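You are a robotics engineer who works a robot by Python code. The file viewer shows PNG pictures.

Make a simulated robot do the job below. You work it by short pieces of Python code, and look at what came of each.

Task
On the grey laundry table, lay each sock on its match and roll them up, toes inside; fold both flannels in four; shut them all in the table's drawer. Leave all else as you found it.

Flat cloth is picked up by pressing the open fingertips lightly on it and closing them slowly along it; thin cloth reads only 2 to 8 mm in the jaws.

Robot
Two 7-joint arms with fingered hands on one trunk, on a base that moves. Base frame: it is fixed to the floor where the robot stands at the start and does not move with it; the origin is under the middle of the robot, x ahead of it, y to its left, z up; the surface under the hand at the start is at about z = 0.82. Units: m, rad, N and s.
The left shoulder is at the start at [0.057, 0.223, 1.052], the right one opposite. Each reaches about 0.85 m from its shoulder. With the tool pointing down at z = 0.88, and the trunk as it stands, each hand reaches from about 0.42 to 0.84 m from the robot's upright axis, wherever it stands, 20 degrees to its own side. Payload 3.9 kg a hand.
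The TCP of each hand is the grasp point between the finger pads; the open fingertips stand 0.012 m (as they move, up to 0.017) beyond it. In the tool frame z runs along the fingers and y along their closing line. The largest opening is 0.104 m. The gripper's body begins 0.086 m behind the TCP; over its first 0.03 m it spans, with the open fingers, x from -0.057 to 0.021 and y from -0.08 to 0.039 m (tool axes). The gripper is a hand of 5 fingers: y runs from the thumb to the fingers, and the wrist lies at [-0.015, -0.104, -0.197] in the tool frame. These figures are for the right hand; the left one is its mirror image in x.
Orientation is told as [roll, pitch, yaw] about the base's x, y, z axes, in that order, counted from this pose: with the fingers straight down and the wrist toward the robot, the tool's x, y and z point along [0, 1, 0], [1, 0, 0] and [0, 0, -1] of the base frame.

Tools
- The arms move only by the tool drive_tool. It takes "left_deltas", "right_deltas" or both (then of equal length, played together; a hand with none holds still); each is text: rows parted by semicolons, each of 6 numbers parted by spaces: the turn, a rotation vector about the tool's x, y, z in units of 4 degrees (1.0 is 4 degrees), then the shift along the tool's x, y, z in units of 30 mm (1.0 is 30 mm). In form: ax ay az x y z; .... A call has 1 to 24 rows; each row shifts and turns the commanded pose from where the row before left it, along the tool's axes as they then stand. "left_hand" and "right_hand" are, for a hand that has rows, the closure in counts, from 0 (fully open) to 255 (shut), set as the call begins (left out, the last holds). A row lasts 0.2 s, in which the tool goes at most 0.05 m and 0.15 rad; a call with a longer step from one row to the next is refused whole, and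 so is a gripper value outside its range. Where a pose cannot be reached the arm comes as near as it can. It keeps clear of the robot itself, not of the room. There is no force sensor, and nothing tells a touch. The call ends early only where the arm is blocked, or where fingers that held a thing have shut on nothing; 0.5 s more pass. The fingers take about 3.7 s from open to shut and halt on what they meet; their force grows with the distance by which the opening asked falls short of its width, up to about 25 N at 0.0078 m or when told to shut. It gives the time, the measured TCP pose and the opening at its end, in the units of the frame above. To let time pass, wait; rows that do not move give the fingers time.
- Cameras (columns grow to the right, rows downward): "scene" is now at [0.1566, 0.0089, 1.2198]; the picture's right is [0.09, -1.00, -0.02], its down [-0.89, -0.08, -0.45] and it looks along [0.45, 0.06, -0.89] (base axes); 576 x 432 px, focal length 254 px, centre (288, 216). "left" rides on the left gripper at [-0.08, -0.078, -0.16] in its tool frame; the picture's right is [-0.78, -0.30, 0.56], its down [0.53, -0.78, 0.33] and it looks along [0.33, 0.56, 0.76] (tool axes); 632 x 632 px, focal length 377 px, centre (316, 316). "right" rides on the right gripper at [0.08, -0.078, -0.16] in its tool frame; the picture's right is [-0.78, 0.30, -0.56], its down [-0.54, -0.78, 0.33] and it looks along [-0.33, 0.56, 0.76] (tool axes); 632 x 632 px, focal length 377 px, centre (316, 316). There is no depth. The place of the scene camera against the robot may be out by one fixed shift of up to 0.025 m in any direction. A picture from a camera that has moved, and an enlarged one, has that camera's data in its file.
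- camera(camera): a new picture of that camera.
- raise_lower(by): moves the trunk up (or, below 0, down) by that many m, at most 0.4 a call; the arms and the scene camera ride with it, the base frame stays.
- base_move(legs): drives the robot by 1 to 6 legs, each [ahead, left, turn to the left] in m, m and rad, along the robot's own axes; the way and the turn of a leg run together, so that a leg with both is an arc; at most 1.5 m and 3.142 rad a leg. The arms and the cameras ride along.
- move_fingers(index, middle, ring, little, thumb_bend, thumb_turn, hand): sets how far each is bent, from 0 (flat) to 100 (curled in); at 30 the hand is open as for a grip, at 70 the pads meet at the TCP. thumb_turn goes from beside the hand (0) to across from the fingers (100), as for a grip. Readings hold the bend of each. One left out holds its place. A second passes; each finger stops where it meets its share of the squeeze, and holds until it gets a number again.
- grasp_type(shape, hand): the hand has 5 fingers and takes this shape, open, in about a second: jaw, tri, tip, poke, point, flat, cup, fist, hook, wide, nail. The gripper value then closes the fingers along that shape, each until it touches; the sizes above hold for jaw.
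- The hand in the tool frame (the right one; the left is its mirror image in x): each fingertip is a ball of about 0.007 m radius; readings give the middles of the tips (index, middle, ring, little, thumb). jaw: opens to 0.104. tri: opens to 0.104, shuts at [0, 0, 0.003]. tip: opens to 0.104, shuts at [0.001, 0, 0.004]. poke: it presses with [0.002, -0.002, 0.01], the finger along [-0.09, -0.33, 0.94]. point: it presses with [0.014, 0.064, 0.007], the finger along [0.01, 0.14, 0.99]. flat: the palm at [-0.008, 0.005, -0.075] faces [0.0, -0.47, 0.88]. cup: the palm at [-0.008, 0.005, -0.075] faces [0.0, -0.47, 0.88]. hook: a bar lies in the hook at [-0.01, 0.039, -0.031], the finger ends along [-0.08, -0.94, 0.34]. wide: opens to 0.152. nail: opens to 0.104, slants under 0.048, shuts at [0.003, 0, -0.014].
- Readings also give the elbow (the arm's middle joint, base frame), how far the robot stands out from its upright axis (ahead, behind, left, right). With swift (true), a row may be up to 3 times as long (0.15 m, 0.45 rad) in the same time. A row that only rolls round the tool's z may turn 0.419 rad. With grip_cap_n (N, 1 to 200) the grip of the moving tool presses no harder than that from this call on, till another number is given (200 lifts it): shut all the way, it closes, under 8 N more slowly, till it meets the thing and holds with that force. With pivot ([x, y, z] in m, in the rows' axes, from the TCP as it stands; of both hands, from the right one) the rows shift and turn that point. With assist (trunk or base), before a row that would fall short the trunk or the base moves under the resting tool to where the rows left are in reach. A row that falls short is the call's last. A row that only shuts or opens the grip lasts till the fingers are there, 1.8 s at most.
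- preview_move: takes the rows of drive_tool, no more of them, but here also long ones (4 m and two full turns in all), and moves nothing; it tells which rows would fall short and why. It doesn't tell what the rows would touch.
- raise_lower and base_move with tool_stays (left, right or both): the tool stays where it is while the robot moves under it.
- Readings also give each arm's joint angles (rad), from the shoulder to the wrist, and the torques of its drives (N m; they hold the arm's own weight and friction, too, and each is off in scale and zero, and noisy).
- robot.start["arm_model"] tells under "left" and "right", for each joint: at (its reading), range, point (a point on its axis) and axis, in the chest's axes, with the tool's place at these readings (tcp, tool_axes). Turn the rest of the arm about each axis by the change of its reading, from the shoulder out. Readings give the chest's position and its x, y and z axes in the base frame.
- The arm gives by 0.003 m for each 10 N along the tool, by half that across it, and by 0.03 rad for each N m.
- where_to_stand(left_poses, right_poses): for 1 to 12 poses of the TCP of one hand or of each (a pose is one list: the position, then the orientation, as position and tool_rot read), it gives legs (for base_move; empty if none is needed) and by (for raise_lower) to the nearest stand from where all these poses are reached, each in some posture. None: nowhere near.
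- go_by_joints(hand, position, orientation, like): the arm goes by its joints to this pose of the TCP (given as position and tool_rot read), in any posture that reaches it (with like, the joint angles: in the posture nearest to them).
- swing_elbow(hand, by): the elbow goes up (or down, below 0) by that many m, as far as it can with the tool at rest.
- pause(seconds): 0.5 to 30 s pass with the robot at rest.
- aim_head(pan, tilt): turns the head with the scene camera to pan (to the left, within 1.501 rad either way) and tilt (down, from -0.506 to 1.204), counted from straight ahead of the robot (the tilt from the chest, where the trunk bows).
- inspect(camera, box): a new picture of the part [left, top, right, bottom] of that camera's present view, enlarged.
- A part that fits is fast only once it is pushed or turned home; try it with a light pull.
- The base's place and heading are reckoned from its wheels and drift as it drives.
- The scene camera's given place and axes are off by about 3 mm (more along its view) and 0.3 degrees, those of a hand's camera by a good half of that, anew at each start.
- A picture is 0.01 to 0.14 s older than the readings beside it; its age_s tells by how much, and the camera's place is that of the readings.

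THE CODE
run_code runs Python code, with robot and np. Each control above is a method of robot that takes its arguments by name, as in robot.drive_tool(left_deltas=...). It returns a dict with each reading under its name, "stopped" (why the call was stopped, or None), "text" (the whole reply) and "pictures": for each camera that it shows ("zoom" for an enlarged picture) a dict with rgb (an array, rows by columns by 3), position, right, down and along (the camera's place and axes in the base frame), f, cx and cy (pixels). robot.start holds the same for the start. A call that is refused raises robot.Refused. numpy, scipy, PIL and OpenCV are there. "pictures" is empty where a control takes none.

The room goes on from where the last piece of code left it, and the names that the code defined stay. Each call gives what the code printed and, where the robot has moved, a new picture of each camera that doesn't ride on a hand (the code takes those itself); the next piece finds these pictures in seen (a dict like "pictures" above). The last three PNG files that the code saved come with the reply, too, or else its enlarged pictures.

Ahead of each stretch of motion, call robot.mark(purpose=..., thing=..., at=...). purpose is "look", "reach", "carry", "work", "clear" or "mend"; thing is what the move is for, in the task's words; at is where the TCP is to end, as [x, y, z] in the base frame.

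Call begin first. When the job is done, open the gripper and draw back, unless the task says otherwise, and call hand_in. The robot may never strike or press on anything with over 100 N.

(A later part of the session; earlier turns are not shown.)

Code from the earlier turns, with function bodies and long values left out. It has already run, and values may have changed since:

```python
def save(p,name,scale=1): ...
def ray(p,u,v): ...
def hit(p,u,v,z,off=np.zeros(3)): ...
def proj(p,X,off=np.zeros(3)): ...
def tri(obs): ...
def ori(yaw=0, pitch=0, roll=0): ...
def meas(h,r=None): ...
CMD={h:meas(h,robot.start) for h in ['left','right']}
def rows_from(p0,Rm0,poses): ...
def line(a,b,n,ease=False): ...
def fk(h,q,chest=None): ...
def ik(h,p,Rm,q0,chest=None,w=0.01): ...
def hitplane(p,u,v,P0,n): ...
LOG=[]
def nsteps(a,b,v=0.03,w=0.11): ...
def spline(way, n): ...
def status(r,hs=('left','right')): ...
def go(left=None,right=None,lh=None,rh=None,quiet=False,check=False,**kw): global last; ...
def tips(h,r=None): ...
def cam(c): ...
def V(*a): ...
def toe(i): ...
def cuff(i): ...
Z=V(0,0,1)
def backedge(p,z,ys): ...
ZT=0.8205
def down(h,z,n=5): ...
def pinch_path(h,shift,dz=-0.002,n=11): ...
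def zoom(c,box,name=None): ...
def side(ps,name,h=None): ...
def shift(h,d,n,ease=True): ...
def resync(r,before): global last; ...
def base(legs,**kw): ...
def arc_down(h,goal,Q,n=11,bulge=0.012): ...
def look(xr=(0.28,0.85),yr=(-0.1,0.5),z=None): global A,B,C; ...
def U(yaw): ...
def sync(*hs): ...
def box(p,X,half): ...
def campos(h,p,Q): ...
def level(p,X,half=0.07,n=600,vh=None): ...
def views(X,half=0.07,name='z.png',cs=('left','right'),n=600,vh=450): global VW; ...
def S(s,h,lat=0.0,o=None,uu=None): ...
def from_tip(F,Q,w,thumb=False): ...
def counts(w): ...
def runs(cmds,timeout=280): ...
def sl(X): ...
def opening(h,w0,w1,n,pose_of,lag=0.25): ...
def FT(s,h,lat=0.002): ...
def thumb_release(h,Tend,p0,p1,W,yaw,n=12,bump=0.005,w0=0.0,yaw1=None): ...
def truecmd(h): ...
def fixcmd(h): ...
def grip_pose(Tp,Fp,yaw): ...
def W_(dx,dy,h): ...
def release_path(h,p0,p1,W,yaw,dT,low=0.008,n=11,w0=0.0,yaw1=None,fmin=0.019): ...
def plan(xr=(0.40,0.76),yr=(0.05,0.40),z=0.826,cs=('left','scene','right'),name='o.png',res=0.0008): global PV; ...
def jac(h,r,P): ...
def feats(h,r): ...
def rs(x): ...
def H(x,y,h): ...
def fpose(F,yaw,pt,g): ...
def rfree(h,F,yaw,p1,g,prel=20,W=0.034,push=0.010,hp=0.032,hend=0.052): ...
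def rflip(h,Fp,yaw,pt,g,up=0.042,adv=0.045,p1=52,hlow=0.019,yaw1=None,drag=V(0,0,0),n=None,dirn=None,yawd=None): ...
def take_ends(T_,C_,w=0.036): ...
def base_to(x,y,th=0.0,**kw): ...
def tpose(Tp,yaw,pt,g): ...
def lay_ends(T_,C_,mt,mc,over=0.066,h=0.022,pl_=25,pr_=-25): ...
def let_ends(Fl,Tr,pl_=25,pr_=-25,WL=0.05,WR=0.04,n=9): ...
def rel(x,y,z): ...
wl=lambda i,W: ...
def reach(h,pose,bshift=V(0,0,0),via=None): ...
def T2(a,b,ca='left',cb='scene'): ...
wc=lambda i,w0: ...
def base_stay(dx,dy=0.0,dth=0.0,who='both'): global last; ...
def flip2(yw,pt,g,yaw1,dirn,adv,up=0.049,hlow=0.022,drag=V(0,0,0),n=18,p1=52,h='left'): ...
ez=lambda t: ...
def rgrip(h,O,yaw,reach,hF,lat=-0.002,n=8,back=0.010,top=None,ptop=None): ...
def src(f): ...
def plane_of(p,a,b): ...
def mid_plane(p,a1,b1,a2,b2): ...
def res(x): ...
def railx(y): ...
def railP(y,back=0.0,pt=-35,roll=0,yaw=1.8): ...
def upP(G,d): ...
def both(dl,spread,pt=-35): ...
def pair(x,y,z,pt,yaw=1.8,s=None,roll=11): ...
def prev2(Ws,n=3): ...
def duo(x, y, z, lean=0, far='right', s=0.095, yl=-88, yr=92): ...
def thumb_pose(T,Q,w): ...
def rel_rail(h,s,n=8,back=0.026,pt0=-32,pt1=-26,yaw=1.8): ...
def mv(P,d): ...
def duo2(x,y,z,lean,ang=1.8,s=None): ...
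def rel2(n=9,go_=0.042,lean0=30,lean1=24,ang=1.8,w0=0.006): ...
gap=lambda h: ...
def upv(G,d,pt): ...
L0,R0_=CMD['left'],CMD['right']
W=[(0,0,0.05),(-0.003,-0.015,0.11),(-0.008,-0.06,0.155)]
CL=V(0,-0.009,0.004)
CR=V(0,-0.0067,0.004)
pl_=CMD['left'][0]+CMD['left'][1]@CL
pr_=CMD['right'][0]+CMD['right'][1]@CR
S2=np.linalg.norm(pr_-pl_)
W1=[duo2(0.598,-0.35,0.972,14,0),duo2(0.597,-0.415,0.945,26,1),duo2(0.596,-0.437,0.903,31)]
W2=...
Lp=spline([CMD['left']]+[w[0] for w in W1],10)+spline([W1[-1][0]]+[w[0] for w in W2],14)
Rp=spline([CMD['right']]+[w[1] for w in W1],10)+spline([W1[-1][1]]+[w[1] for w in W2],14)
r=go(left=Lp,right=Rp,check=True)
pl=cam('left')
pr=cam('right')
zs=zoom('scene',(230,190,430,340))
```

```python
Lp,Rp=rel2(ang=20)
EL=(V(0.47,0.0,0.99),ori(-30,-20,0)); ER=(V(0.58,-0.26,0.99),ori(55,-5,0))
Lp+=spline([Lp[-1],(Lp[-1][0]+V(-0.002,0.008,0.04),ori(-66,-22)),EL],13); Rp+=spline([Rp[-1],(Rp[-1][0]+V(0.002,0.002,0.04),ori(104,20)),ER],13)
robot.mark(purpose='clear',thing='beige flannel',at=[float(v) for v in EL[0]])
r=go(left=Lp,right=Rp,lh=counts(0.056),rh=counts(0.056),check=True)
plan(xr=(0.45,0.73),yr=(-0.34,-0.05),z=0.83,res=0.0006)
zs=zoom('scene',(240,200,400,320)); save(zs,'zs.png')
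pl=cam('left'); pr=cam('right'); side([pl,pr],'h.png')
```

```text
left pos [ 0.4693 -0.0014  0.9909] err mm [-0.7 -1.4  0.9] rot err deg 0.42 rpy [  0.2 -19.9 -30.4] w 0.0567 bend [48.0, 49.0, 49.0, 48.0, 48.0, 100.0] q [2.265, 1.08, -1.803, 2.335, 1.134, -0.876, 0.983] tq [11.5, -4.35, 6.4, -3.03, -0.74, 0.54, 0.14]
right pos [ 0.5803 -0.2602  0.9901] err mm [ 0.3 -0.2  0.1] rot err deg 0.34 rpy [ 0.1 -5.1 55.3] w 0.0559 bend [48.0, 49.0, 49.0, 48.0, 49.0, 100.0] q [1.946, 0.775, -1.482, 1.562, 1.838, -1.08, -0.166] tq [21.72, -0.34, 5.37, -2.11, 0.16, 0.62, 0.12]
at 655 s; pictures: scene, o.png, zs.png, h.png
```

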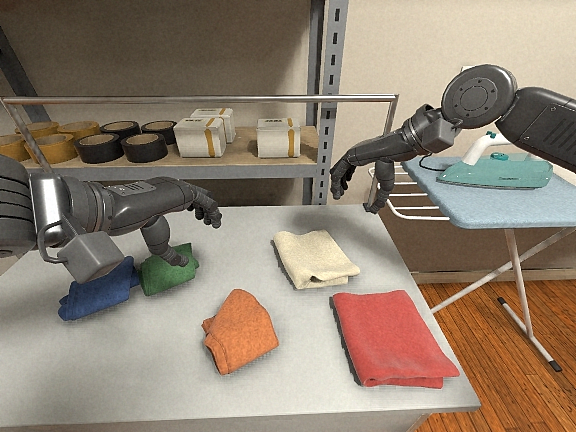

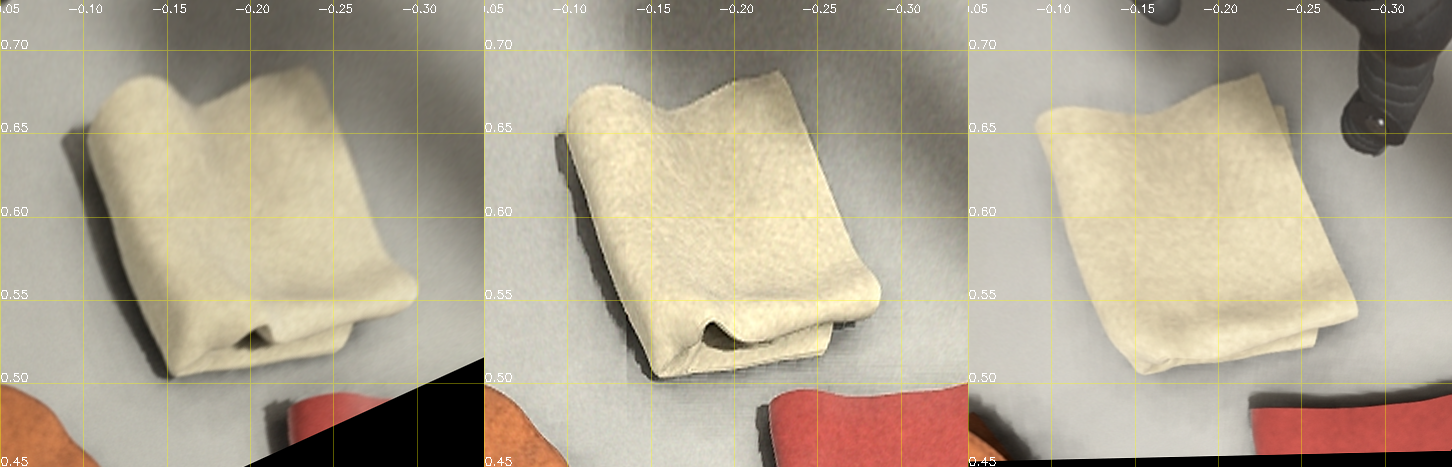

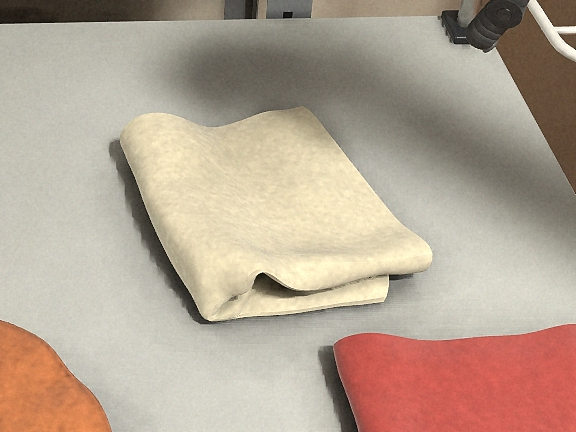

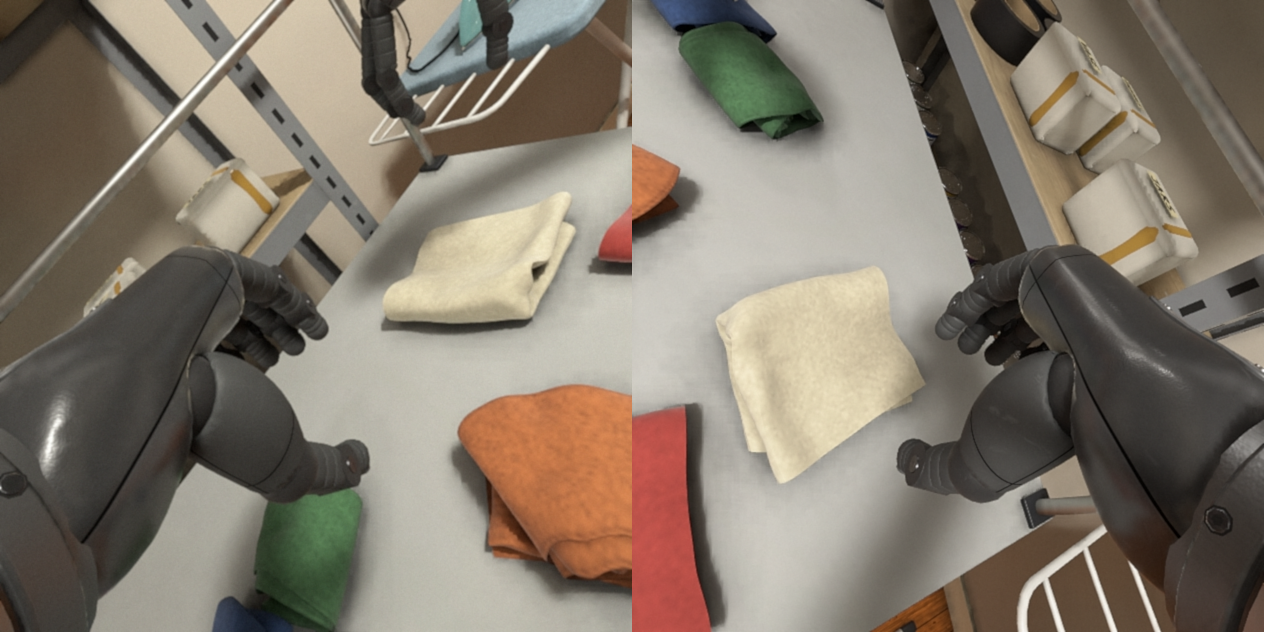

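```python
robot.mark(purpose='reach',thing='drawer',at=[0.25,0.03,0.75])
base_to(-0.18,-0.06,0.03)
r=robot.aim_head(pan=0.0,tilt=0.85); last=r
ps=cam('scene'); save(ps,'s.png',2)
pl=cam('left'); pr=cam('right'); side([pl,pr],'h.png')
print(ps['position'],r['stands out'],r['chest position'])
```

```text
base [-0.1802, -0.064, 0.039] None [0.2822, 0.0837, 0.9907] [0.4025, -0.1713, 0.9896]
[-0.01970893 -0.06270232  1.20889752] [0.64, 0.42, 0.57, 0.51] [-0.1577, -0.0623, 1.0576]
at 659 s; pictures: scene, s.png, h.png
```

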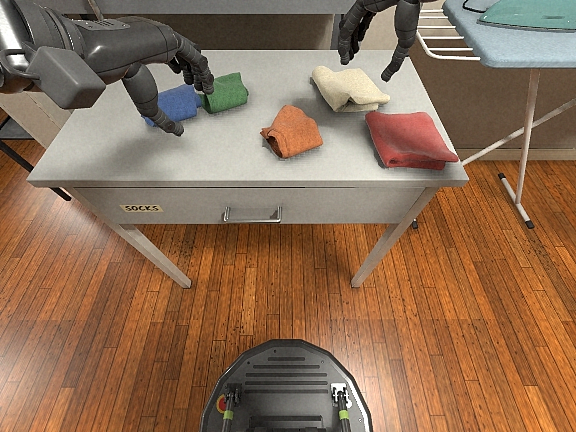

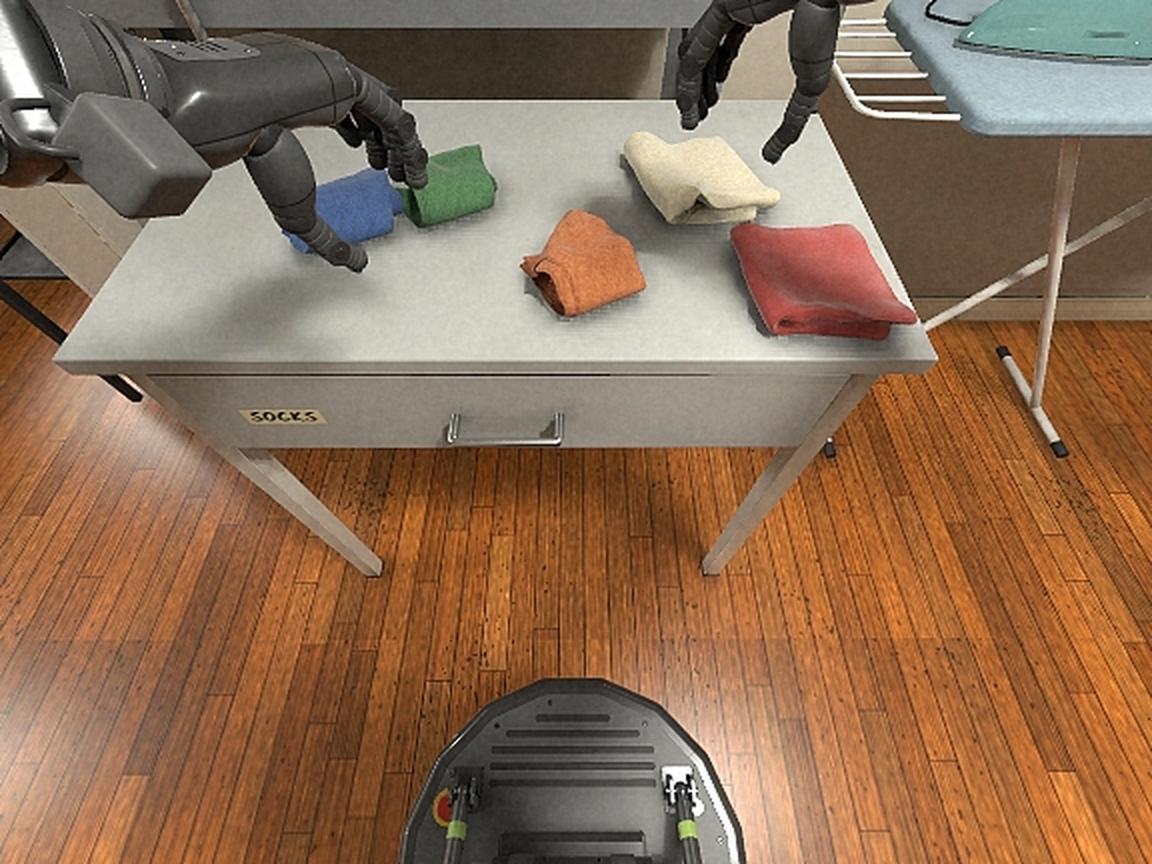

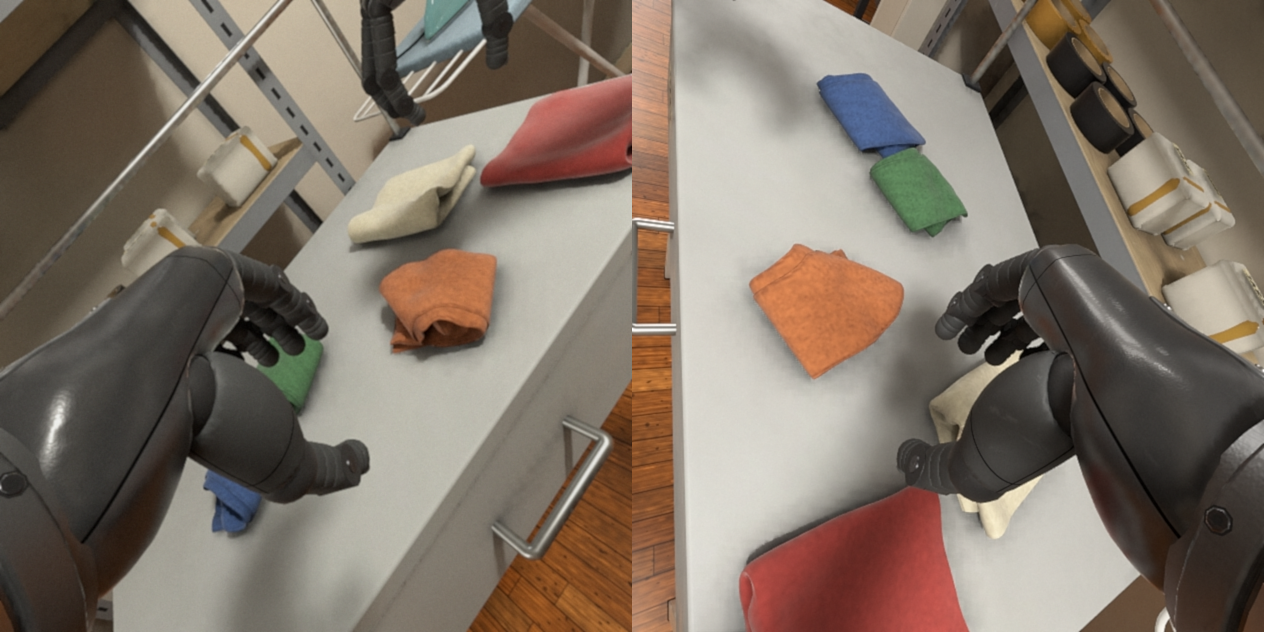

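```python
zl=zoom('left',(460,395,632,575)); zs=zoom('scene',(212,185,294,240)); save(zl,'zl.png'); save(zs,'zs.png')
print(zl['rgb'].shape,zs['rgb'].shape)
for nm,a,b in [('L corner',(226,220),(531,555)),('R corner',(279.5,221),(608,441)),('L root',(228,208),(496,527)),('R root',(280,207.5),(567,421))]:
    print(nm,tri([ray(ps,*a),ray(pl,*b)]))
print('table edge',[hit(ps,*uv,ZT).round(4) for uv in [(27.5,180),(288,180.5),(468,180.5)]])
```

```text
(632, 632, 3) (432, 576, 3)
L corner (array([0.2595921 , 0.08678371, 0.72721264]), [np.float64(0.0008836997304926174), np.float64(0.0008836997304927266)])
R corner (array([ 0.26496865, -0.03086165,  0.72239644]), [np.float64(0.0007661325321972293), np.float64(0.0007661325321972741)])
L root (array([0.29410682, 0.08909844, 0.7225797 ]), [np.float64(0.000947831959130374), np.float64(0.0009478319591303936)])
R root (array([ 0.29947619, -0.02971576,  0.72373137]), [np.float64(0.0012143343132066508), np.float64(0.0012143343132066467)])
table edge [array([0.28  , 0.4626, 0.8205]), array([ 0.3009, -0.0486,  0.8205]), array([ 0.3161, -0.4011,  0.8205])]
at 659 s; pictures: zl.png, zs.png
```

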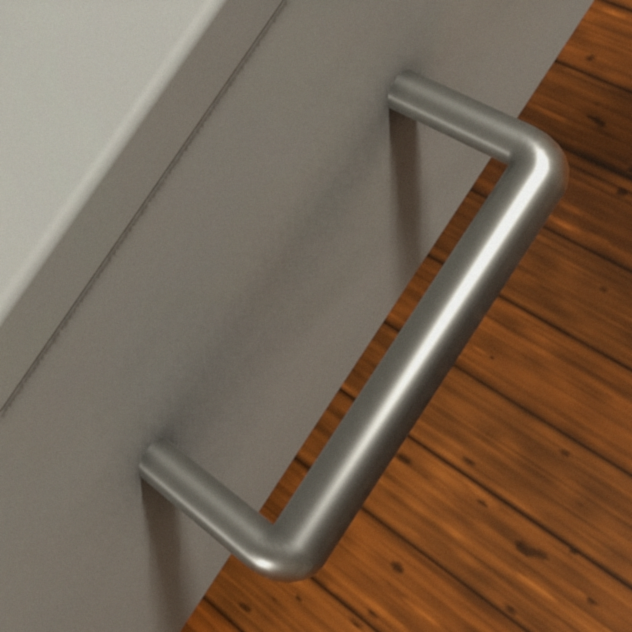

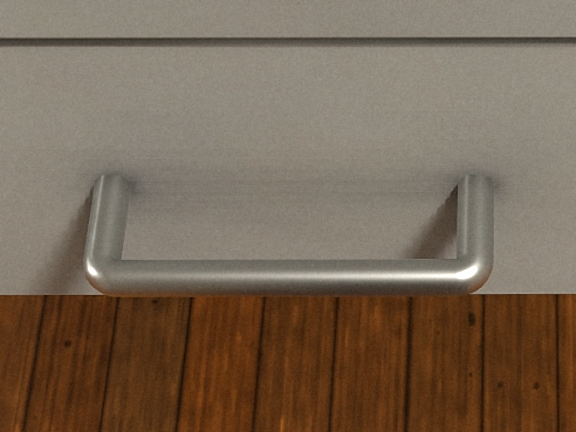

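```python
for nm,a,b in [('L corner',(104,277),(288,553)),('R corner',(474,275),(539,163)),('L root',(112,188),(152,461)),('R root',(476,188),(402,93))]:
    print(nm,tri([ray(zs,*a),ray(zl,*b)]))
o,n,a=mid_plane(zs,(200,260),(400,259),(200,297),(400,296)); print('dia',a*np.linalg.norm(o-V(0.262,o[1],0.724)))
print('front top/bottom',[hitplane(zs,*uv,V(0.297,0.03,0.7),U(2.4)).round(4) for uv in [(288,42),(40,295),(540,294)]])
print('front ends',[hitplane(ps,*uv,V(0.297,0.03,0.7),U(2.4)).round(4) for uv in [(75,188),(425,188),(120,223),(400,223)]])
print(robot.start.keys())
```

```text
L corner (array([0.25863391, 0.08439083, 0.72543973]), [np.float64(0.0002405816534268359), np.float64(0.00024058165342679156)])
R corner (array([ 0.26756112, -0.03052377,  0.71841779]), [np.float64(0.0007705345084890126), np.float64(0.000770534508489094)])
L root (array([0.29572002, 0.08970134, 0.71899187]), [np.float64(0.000169462897933132), np.float64(0.00016946289793322002)])
R root (array([ 0.30045758, -0.02952624,  0.71950977]), [np.float64(0.00023355031527507524), np.float64(0.00023355031527510562)])
dia 0.011602481645694102
front top/bottom [array([0.2973, 0.0225, 0.7982]), array([0.2929, 0.129 , 0.6509]), array([ 0.3004, -0.0508,  0.6521])]
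front ends [array([0.2821, 0.3857, 0.7967]), array([ 0.312 , -0.3271,  0.7979]), array([0.2826, 0.3741, 0.6541]), array([ 0.3121, -0.3294,  0.6558])]
dict_keys(['stopped', 'text', 'time_s', 'left_position', 'left_tool_rot', 'left_width', 'left_shape', 'left_bend', 'left_fingertips', 'left_joint angles', 'left_joint torques', 'left_elbow', 'right_position', 'right_tool_rot', 'right_width', 'right_shape', 'right_bend', 'right_fingertips', 'right_joint angles', 'right_joint torques', 'right_elbow', 'trunk travel left (down, up)', 'robot x, y, heading', 'stands out', 'chest position', 'chest axes', 'head pan, tilt', 'pictures', 'arm_model'])
at 659 s; pictures: none, as the robot has not moved
```

```python
HC=V(0.2625,0.029,0.722); TA=2.3; ua=U(TA); va=U(TA+90)
def pulltest(h,pt,yaw,bs,dist=0.27,off=0.0):
    Q=ori(TA+yaw,pt); G=HC+va*off-V(*bs,0)
    pre=(G-Q[:,2]*0.08,Q)
    P=line(CMD[h],pre,6)+line(pre,(G,Q),2)+line((G,Q),(G-ua*dist,Q),9)
    t=robot.preview_move(**{h+'_deltas':rows_from(*CMD[h],P)})['text']
    return t.split('\n')[0][:170]
for h,bss in (('left',[(0,0),(-0.06,0),(0,-0.12),(0,-0.22)]),('right',[(0,0.3),(0,0.4)])):
    for bs in bss:
        for pt,yaw in ((-30,0),(-45,0),(-45,-20 if h=='left' else 20)):
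            print(h,bs,pt,yaw,pulltest(h,pt,yaw,bs))
```

```text
left (0, 0) -30 0 left hand would fall short: row 2, 3, 4, 5, 6, 10, 11, 12, 13, 14, 15, 16, 17 (row 2: joint 4 at its end (1 is at the shoulder); short by 0.005 m and 0.017 rad; no clear 
left (0, 0) -45 0 left hand would fall short: row 2, 3, 4, 5, 6, 10, 11, 12, 13, 14, 15, 16, 17 (row 2: joint 4 at its end (1 is at the shoulder); short by 0.027 m and 0.087 rad; the last 
left (0, 0) -45 -20 left hand would fall short: row 2, 3, 4, 5, 6, 10, 11, 12, 13, 14, 15, 16, 17 (row 2: joint 4 at its end (1 is at the shoulder); short by 0.017 m and 0.035 rad; the last 
left (-0.06, 0) -30 0 left hand would fall short: row 15, 16, 17 (row 15: the arm would meet the robot's body; short by 0.009 m and 0.0 rad; the last pose is in reach with the trunk moved by 0
left (-0.06, 0) -45 0 left hand would fall short: row 3, 4, 5, 6, 10, 11, 12, 13, 14, 15, 16, 17 (row 3: joint 4 at its end (1 is at the shoulder); short by 0.037 m and 0.122 rad; the last pos
left (-0.06, 0) -45 -20 every row is in reach
left (0, -0.12) -30 0 left hand would fall short: row 2, 3, 4, 5, 6, 10, 11, 12, 13, 14, 15, 16, 17 (row 2: joint 4 at its end (1 is at the shoulder); short by 0.007 m and 0.017 rad; the last 
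left (0, -0.12) -45 0 left hand would fall short: row 2, 3, 4, 5, 6, 10, 11, 12, 13, 14, 15, 16, 17 (row 2: joint 4 at its end (1 is at the shoulder); short by 0.027 m and 0.087 rad; another p
left (0, -0.12) -45 -20 left hand would fall short: row 2, 3, 4, 5, 6, 10, 11, 12, 13, 14, 15, 16, 17 (row 2: joint 4 at its end (1 is at the shoulder); short by 0.014 m and 0.035 rad; another p
left (0, -0.22) -30 0 left hand would fall short: row 3, 4, 5, 6, 10, 11, 12, 13, 14, 15, 16, 17 (row 3: joint 4 at its end (1 is at the shoulder); short by 0.044 m and 0.087 rad; another post
left (0, -0.22) -45 0 left hand would fall short: row 2, 3, 4, 5, 6, 10, 11, 12, 13, 14, 15, 16, 17 (row 2: joint 4 at its end (1 is at the shoulder); short by 0.029 m and 0.07 rad; another po
left (0, -0.22) -45 -20 left hand would fall short: row 3 (row 3: joint 4 at its end (1 is at the shoulder); short by 0.036 m and 0.07 rad; another posture of the arm reaches the last pose; with
right (0, 0.3) -30 0 right hand would fall short: row 5, 6, 7, 11, 12, 13, 14, 15, 16, 17 (row 5: joint 4 at its end (1 is at the shoulder); short by 0.036 m and 0.14 rad; the last pose is in
right (0, 0.3) -45 0 right hand would fall short: row 4, 5, 6, 7 (row 4: joint 4 at its end (1 is at the shoulder); short by 0.015 m and 0.052 rad; another posture of the arm reaches the last
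right (0, 0.3) -45 20 every row is in reach
right (0, 0.4) -30 0 right hand would fall short: row 6 (row 6: joint 4 at its end (1 is at the shoulder); short by 0.037 m and 0.122 rad; another posture of the arm reaches the last pose; wi
right (0, 0.4) -45 0 every row is in reach
right (0, 0.4) -45 20 every row is in reach
at 659 s; pictures: scene
```

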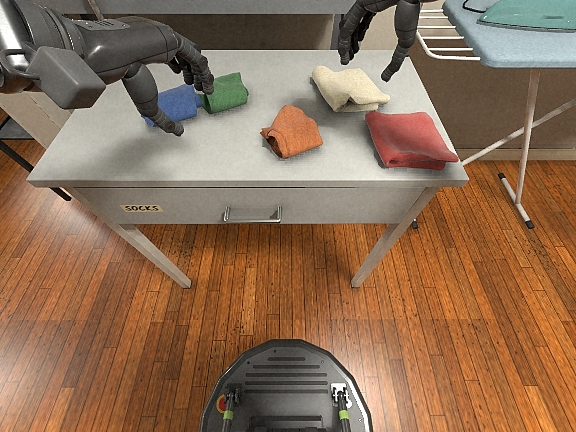

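```python
def pulltest(h,pt,yaw,bs,dist=0.27,off=0.0):
    Q=ori(TA+yaw,pt); G=HC+va*off-V(*bs)
    pre=(G-Q[:,2]*0.05,Q); via=(V(0.27,0.03,0.84)-V(bs[0],bs[1],bs[2]),ori(yaw-5,-25))
    P=line(CMD[h],via,3)+line(via,pre,3)+line(pre,(G,Q),2)+line((G,Q),(G-ua*dist,Q),9)
    t=robot.preview_move(**{h+'_deltas':rows_from(*CMD[h],P)})['text']
    return t.split('\n')[0][:200]
for bs in [(0,0,0.06),(0,0,0.1),(0,0,0.14),(-0.04,0,0.08)]:
    for pt,yaw in ((-45,-10),(-45,-20),(-50,-30),(-35,-20)):
        print(bs,pt,yaw,pulltest('left',pt,yaw,bs))
q=np.array(last['left_joint angles']); q[3]=2.51; P,Q,pts,ax=fk('left',q); print(np.linalg.norm(pts[5]-pts[1]),pts.round(3))
for r_ in LOG[::12]:
    print(r_['trunk travel left (down, up)'],(np.array(r_['chest position'])-V(*r_['robot x, y, heading'][:2],0)).round(3),r_['chest axes'][0])
```

```text
(0, 0, 0.06) -45 -10 left hand would fall short: row 14, 15, 16, 17 (row 14: the arm would meet the robot's body; short by 0.005 m and 0.0 rad; the last pose is in reach with the trunk moved by 0.1 m; with assist the robo
(0, 0, 0.06) -45 -20 left hand would fall short: row 16, 17 (row 16: the arm would meet the robot's body; short by 0.005 m and 0.0 rad; the last pose is in reach with the trunk moved by 0.05 m; with assist the robot looks
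(0, 0, 0.06) -50 -30 every row is in reach
(0, 0, 0.06) -35 -20 left hand would fall short: row 16, 17 (row 16: the arm would meet the robot's body; short by 0.021 m and 0.0 rad; the last pose is in reach with the trunk moved by 0.1 m; with assist the robot looks 
(0, 0, 0.1) -45 -10 left hand would fall short: row 16, 17 (row 16: the arm would meet the robot's body; short by 0.028 m and 0.0 rad; the last pose is in reach with the trunk moved by 0.05 m; with assist the robot looks
(0, 0, 0.1) -45 -20 every row is in reach
(0, 0, 0.1) -50 -30 every row is in reach
(0, 0, 0.1) -35 -20 left hand would fall short: row 17 (row 17: the arm would meet the robot's body; short by 0.033 m and 0.0 rad; the last pose is in reach with the trunk moved by 0.05 m; with assist the robot looks for
(0, 0, 0.14) -45 -10 every row is in reach
(0, 0, 0.14) -45 -20 every row is in reach
(0, 0, 0.14) -50 -30 every row is in reach
(0, 0, 0.14) -35 -20 every row is in reach
(-0.04, 0, 0.08) -45 -10 left hand would fall short: row 16, 17 (row 16: the arm would meet the robot's body; short by 0.011 m and 0.0 rad; the last pose is in reach with the trunk moved by 0.05 m; with assist the robot looks
(-0.04, 0, 0.08) -45 -20 every row is in reach
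(-0.04, 0, 0.08) -50 -30 every row is in reach
(-0.04, 0, 0.08) -35 -20 left hand would fall short: row 17 (row 17: the arm would meet the robot's body; short by 0.01 m and 0.0 rad; the last pose is in reach with the trunk moved by 0.05 m; with assist the robot looks for 
0.23492068821103335 [[-0.126  0.092  1.052]
 [-0.129  0.162  1.052]
 [-0.092  0.25   1.075]
 [ 0.011  0.447  1.134]
 [ 0.05   0.356  1.136]
 [ 0.095  0.156  1.124]
 [ 0.131  0.13   1.092]]
[-0.176, 0.215] [2.100e-02 1.000e-03 1.058e+00] [0.9858, 0.0, -0.168]
[-0.176, 0.215] [ 1.600e-02 -1.000e-03  1.059e+00] [0.9861, 0.0018, -0.1662]
[-0.177, 0.214] [ 0.016 -0.003  1.058] [0.986, 0.0022, -0.1666]
[-0.177, 0.214] [ 0.016 -0.003  1.059] [0.9864, 0.0021, -0.1646]
[-0.177, 0.214] [ 0.015 -0.002  1.059] [0.9862, 0.0021, -0.1654]
[-0.177, 0.214] [ 0.016 -0.003  1.059] [0.9862, 0.0021, -0.1655]
[-0.176, 0.215] [ 0.021 -0.003  1.058] [0.9859, 0.0115, -0.1668]
[-0.176, 0.215] [0.024 0.002 1.058] [0.9857, 0.0115, -0.1682]
[-0.176, 0.216] [ 2.200e-02 -1.000e-03  1.058e+00] [0.9859, 0.0146, -0.1669]
[-0.176, 0.216] [ 0.023 -0.002  1.057] [0.9858, 0.0145, -0.1672]
[-0.176, 0.216] [ 0.023 -0.002  1.059] [0.9861, 0.0146, -0.1653]
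[-0.178, 0.214] [0.018 0.    1.059] [0.9862, 0.0126, -0.1648]
[-0.178, 0.214] [ 0.018 -0.     1.059] [0.9862, 0.0126, -0.1649]
[-0.178, 0.214] [1.70e-02 1.00e-03 1.06e+00] [0.9866, 0.0124, -0.1628]
[-0.178, 0.214] [ 1.800e-02 -1.000e-03  1.059e+00] [0.9862, 0.0128, -0.165]
[-0.178, 0.214] [ 2.000e-02 -1.000e-03  1.059e+00] [0.986, 0.0127, -0.1663]
[-0.177, 0.214] [ 0.02  -0.002  1.059] [0.9861, 0.014, -0.1654]
[-0.177, 0.215] [ 2.200e-02 -1.000e-03  1.059e+00] [0.986, 0.0037, -0.1665]
at 659 s; pictures: scene
```

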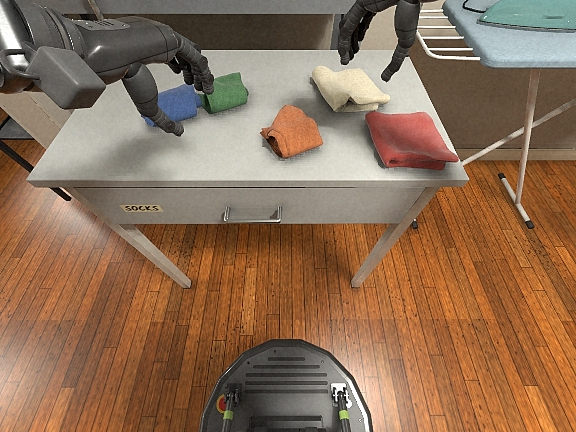

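```python
robot.mark(purpose='reach',thing='drawer',at=[float(v) for v in HC])
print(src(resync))
b=last; r=robot.raise_lower(by=0.12); last=r
for h in CMD:
    d=meas(h,r)[0]-meas(h,b)[0]; print(h,d.round(4)); CMD[h]=(CMD[h][0]+d,CMD[h][1])
print(r['stopped'],r['chest position'],r['chest axes'][0],r['stands out'],r['head pan, tilt'])
QH=ori(TA-10,-55); GH=(HC+va*(-0.005)+QH[:,2]*0.004,QH); PH=(GH[0]-QH[:,2]*0.045,QH)
Lp=spline([CMD['left'],(V(0.25,0.03,0.98),ori(-24,-25)),(V(0.225,0.02,0.84),ori(-14,-40)),PH],16)
Lall=Lp+line(PH,GH,2)+line(GH,(GH[0]-ua*0.26,QH),6)
print(robot.preview_move(left_deltas=rows_from(*CMD['left'],Lall))['text'])
```

```text
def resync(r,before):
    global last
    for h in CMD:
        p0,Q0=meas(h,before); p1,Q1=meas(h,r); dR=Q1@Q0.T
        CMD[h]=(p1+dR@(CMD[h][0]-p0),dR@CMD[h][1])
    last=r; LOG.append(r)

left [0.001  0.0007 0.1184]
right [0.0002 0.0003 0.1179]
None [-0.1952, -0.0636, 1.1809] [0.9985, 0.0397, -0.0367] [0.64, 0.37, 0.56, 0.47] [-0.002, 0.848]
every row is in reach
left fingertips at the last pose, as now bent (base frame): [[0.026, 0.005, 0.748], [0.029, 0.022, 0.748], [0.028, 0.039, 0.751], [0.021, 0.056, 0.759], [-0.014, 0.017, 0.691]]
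at 661 s; pictures: scene
```

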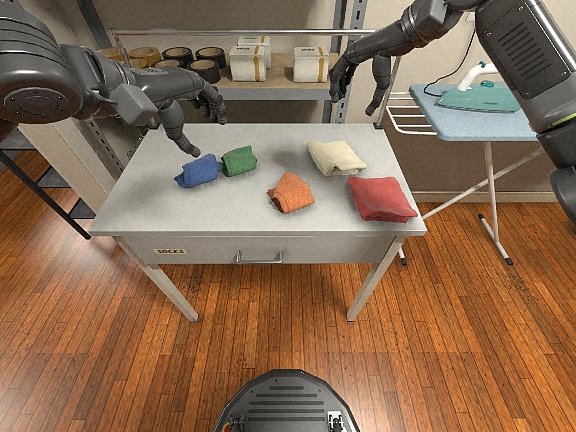

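```python
r=go(left=Lp,lh=counts(0.032))
pl=cam('left'); zl=zoom('left',(230,250,530,550)); side([pl,zl],'h.png')
zs=zoom('scene',(200,215,320,305)); save(zs,'zs.png')
print([proj(zl,HC+va*t).round(0) for t in (0,-0.03,-0.06)],[proj(zs,HC+va*t).round(0) for t in (0.06,-0.06)])
```

```text
left pos [0.2283 0.0286 0.7478] err mm [-1.1  0.1  2.3] rot err deg 0.79 rpy [  0.6 -54.7  -8.8] w 0.0319 bend [57.0, 58.0, 58.0, 58.0, 58.0, 100.0] q [0.363, 0.592, -1.464, 1.688, -1.372, -1.168, 2.026] tq [7.9, 1.9, 3.23, 4.59, -1.14, -0.48, 0.14]
[array([267., 331.]), array([356., 275.]), array([450., 216.])] [array([182., 225.]), array([389., 226.])]
at 665 s; pictures: scene, h.png, zs.png
```

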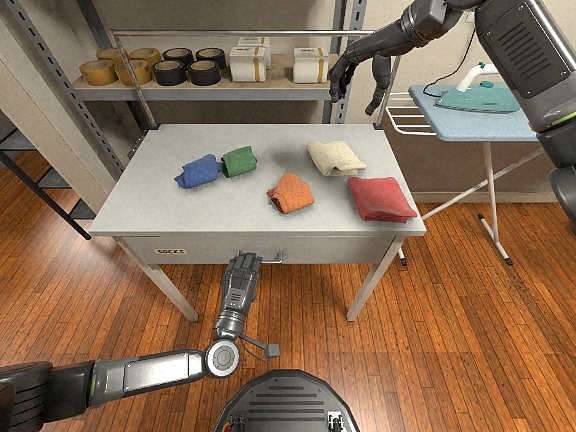

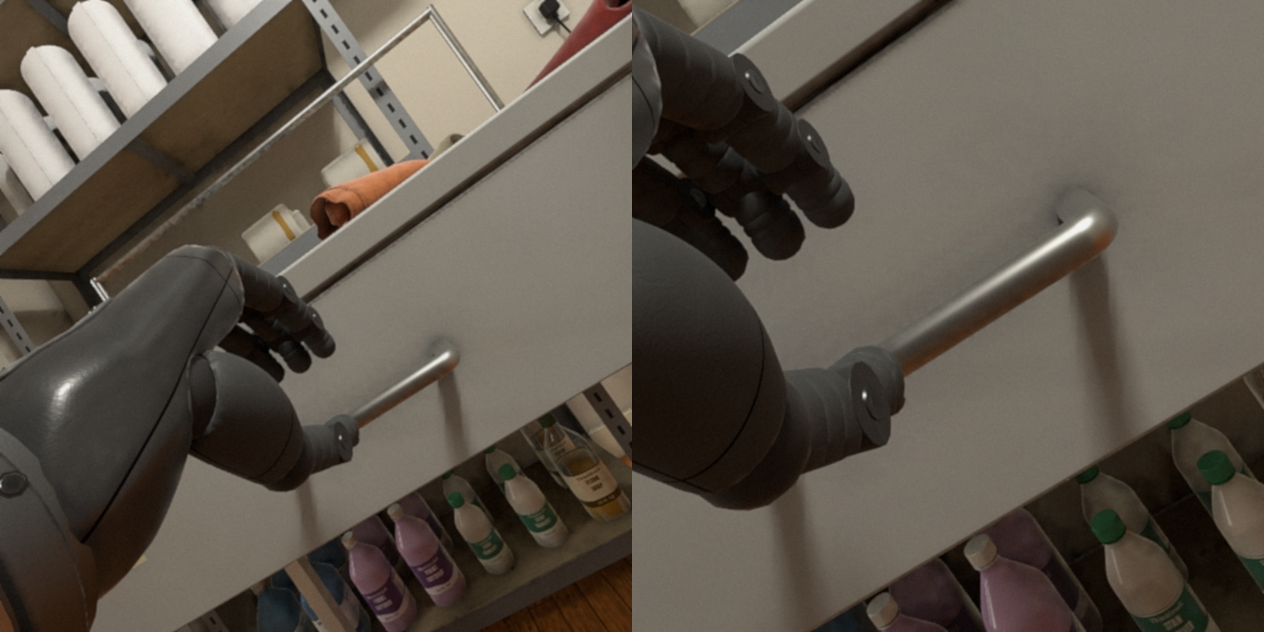

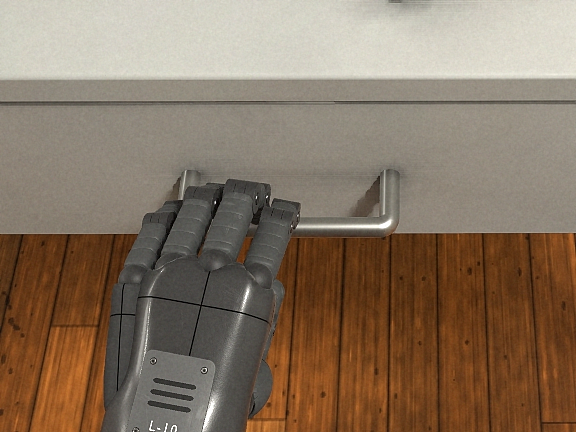

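```python
Xr,e=tri([ray(zl,461,228),ray(zs,389,226)]); print(Xr,e)
HC=Xr+va*0.06; print(HC)
assert abs(HC[0]-0.265)<0.006 and abs(HC[2]-0.717)<0.006
GH=(HC+va*(-0.008)+QH[:,2]*0.004,QH)
robot.mark(purpose='reach',thing='drawer',at=[float(v) for v in GH[0]])
r=go(left=line(CMD['left'],GH,5,True))
r=go(left=[GH]*5,lh=255,grip_cap_n=200)
print(np.array(r['left_fingertips']).round(4).tolist(),gap('left'))
zl=zoom('left',(230,250,530,550)); save(zl,'zl.png')
```

```text
[ 0.26740274 -0.03120551  0.71689575] [np.float64(0.0003529583329583471), np.float64(0.0003529583329583523)]
[0.26499484 0.02874615 0.71689575]
left pos [0.2678 0.0201 0.7166] err mm [-0.8 -0.2  2. ] rot err deg 0.64 rpy [  0.6 -54.9  -8.7] w 0.0319 bend [57.0, 58.0, 58.0, 58.0, 58.0, 100.0] q [0.422, 0.489, -1.47, 1.468, -1.381, -1.124, 2.142] tq [9.97, 0.66, 3.41, 3.77, -0.86, -0.49, 0.11]
left pos [0.2692 0.0213 0.7154] err mm [0.6 1.  0.8] rot err deg 0.96 rpy [  1.  -54.7  -9.2] w 0.0008 bend [69.0, 71.0, 71.0, 71.0, 67.0, 100.0] q [0.424, 0.49, -1.471, 1.464, -1.381, -1.121, 2.142] tq [9.13, 0.11, 2.4, 5.32, -1.31, -0.55, 0.24]
[[-0.0058, 0.006, 0.0056], [0.0099, 0.0038, 0.0028], [0.0269, 0.0015, 0.0015], [0.043, 0.0032, -0.0122], [-0.0004, -0.0106, 0.0013]] 0.0003999999999999993
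at 669 s; pictures: scene, zl.png
```

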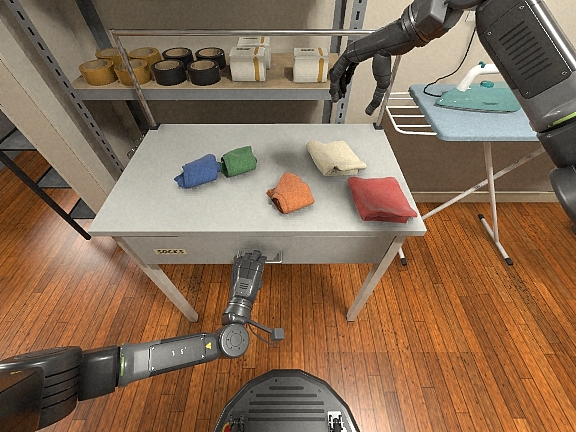

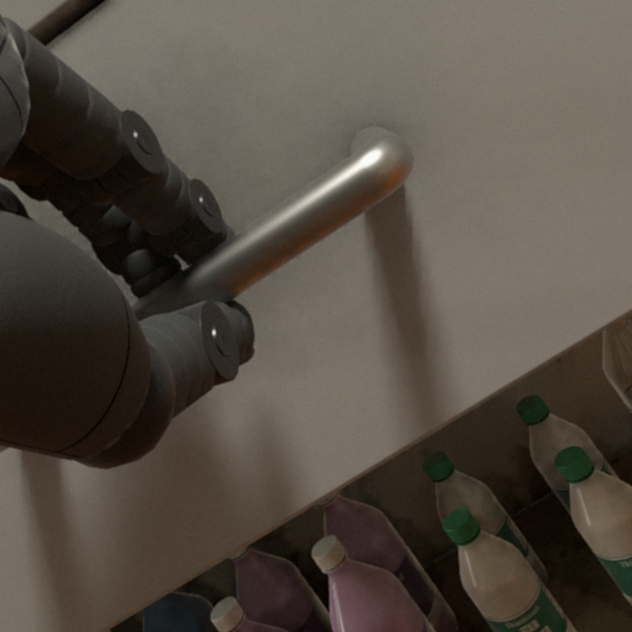

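```python
robot.mark(purpose='work',thing='drawer',at=[float(v) for v in GH[0]-ua*0.25])
r=go(left=[(GH[0]-ua*d,QH) for d in (0.003,0.007,0.012,0.019,0.028,0.039,0.05,0.06)])
print(np.array(r['left_fingertips']).round(4).tolist(),gap('left'))
zl=zoom('left',(230,250,530,550)); save(zl,'zl.png')
```

```text
left pos [0.2114 0.0192 0.7153] err mm [2.8 1.3 0.7] rot err deg 0.96 rpy [  1.  -54.7  -9.2] w 0.0004 bend [69.0, 71.0, 71.0, 71.0, 67.0, 100.0] q [0.337, 0.534, -1.511, 1.574, -1.429, -1.216, 2.094] tq [5.08, 1.35, 1.07, 5.85, -1.58, -1.1, 0.2]
[[-0.0062, 0.0066, 0.0042], [0.0106, 0.0048, 0.0037], [0.0271, 0.0016, -0.0004], [0.043, 0.0032, -0.0122], [-0.0004, -0.0106, 0.0013]] 0.0014000000000000002
at 671 s; pictures: scene, zl.png
```

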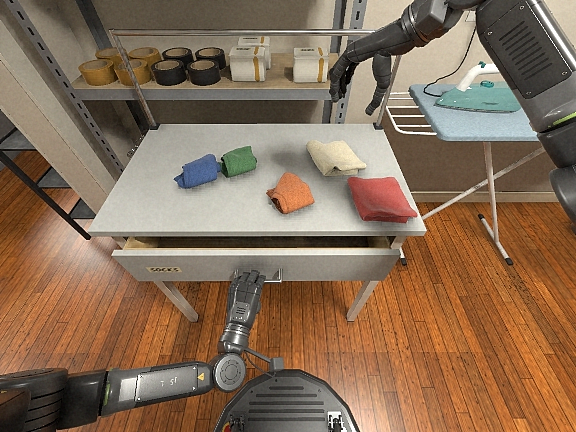

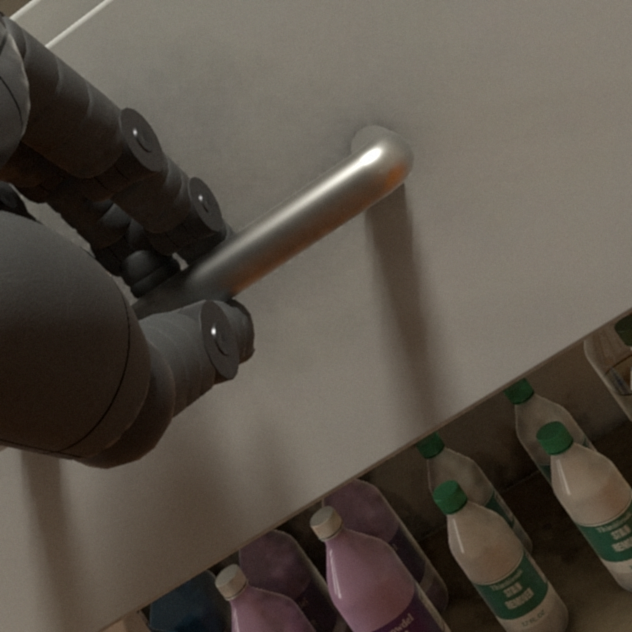

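```python
r=go(left=line(CMD['left'],(GH[0]-ua*0.22,QH),12,True),check=True)
ps=cam('scene'); save(ps,'s.png',2)
```

```text
left pos [0.0522 0.0126 0.7154] err mm [3.5 1.1 0.8] rot err deg 0.96 rpy [  0.7 -54.8  -9.1] w 0.0 bend [69.0, 71.0, 71.0, 71.0, 67.0, 100.0] q [0.075, 0.578, -1.634, 1.695, -1.656, -1.463, 2.026] tq [-1.27, 1.87, -1.67, 4.87, -1.46, -1.11, 0.16]
at 674 s; pictures: scene, s.png
```

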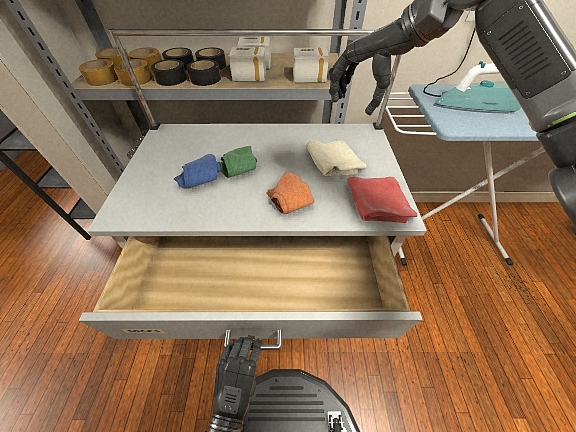

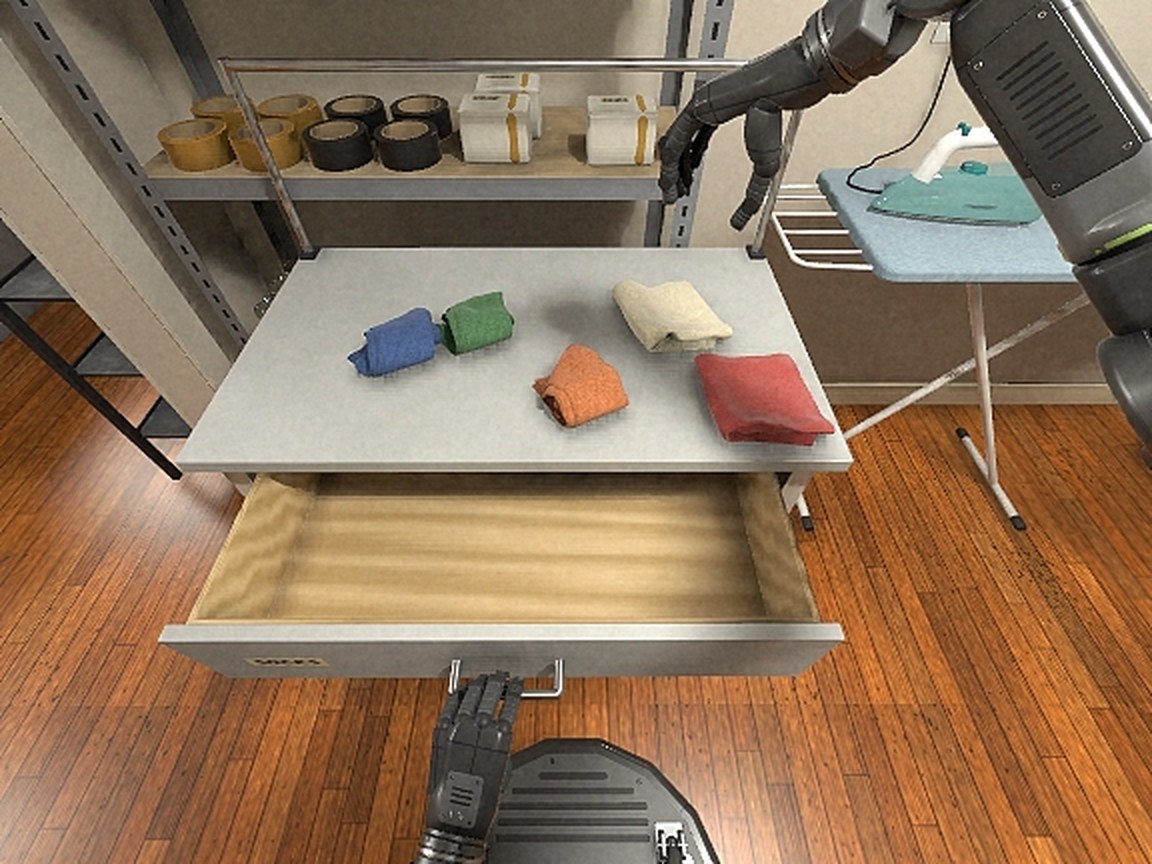

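```python
E=(GH[0]-ua*0.255,QH)
B1=(E[0]+V(-0.02,0.002,0.014),ori(TA-12,-53)); B2=(E[0]+V(-0.03,0.03,0.07),ori(-18,-45)); B3=(V(0.02,0.08,0.87),ori(-22,-35)); B4=(V(0.20,0.16,0.94),ori(-10,-22)); B5=(V(0.40,0.19,0.95),ori(15,-12))
P=line(CMD['left'],E,2)+line(E,B1,2)+line(B1,B2,3)+line(B2,B3,3)+line(B3,B4,6)+line(B4,B5,6)
print(robot.preview_move(left_deltas=rows_from(*CMD['left'],P))['text'])
```

```text
left hand would fall short: row 10, 11, 12, 13, 14, 15, 16, 17, 18, 19, 20, 21, 22 (row 10: joint 4 at its end (1 is at the shoulder); short by 0.024 m and 0.052 rad; another posture of the arm reaches the last pose; with assist the robot looks for a place from which the rows are in reach)
left fingertips at the last pose, as now bent (base frame): [[0.409, 0.184, 0.95], [0.401, 0.2, 0.95], [0.394, 0.215, 0.954], [0.389, 0.23, 0.966], [0.39, 0.185, 0.949]]
at 674 s; pictures: scene
```

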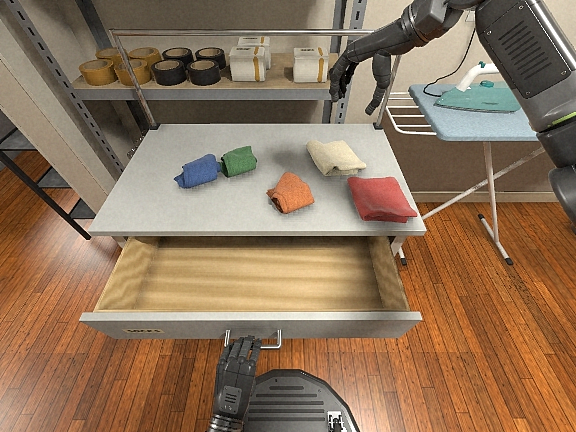

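```python
def tryway(h,ways,ns):
    P=[];a=CMD[h]
    for w,n in zip(ways,ns): P+=line(a,w,n); a=w
    return robot.preview_move(**{h+'_deltas':rows_from(*CMD[h],P)})['text'].split('\n')[0][:230]
for y3,yw in ((0.04,-14),(0.0,-20),(0.06,-30)):
    B2=(E[0]+V(-0.028,0.0,0.06),ori(-12,-54)); B3=(V(0.02,y3,0.85),ori(yw,-55)); B4=(V(0.25,y3+0.04,0.89),ori(yw+8,-42)); B5=(V(0.43,0.19,0.95),ori(15,-14))
    print(tryway('left',[E,B1,B2,B3,B4,B5],[2,2,2,3,7,7]))
```

```text
left hand would fall short: row 5, 6 (row 5: the arm would meet the robot's body; short by 0.02 m and 0.017 rad; another posture of the arm reaches the last pose; with assist the robot looks for a place from which the rows are in 
left hand would fall short: row 5, 6, 8, 9, 10, 11, 12, 13, 14, 15, 16, 17, 18, 19, 20, 21, 22, 23 (row 5: the arm would meet the robot's body; short by 0.02 m and 0.017 rad; another posture of the arm reaches the last pose; with 
left hand would fall short: row 5, 6 (row 5: the arm would meet the robot's body; short by 0.02 m and 0.017 rad; another posture of the arm reaches the last pose; with assist the robot looks for a place from which the rows are in
at 674 s; pictures: scene
```

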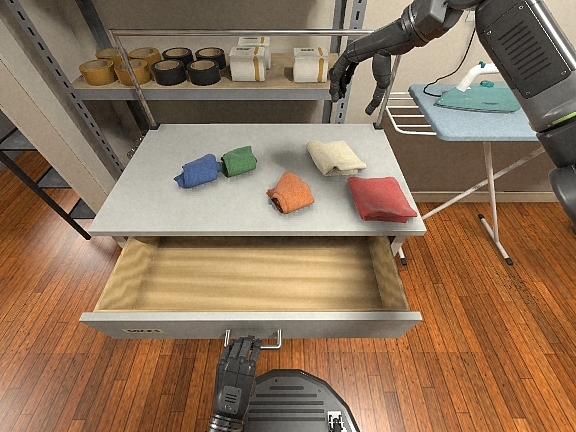

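```python
for dy,yw in ((0.03,-24),(0.05,-24),(0.03,-32)):
    B1=(E[0]+V(-0.019,0.006,0.014),ori(-14,-54))
    B2=(E[0]+V(-0.024,dy,0.06),ori(yw,-54)); B3=(V(0.025,0.07,0.85),ori(yw-4,-55)); B4=(V(0.25,0.11,0.89),ori(-16,-42)); B5=(V(0.43,0.19,0.95),ori(15,-14))
    print(dy,yw,tryway('left',[E,B1,B2,B3,B4,B5],[2,2,3,3,7,7]))
```

```text
0.03 -24 every row is in reach
0.05 -24 every row is in reach
0.03 -32 every row is in reach
at 674 s; pictures: scene
```

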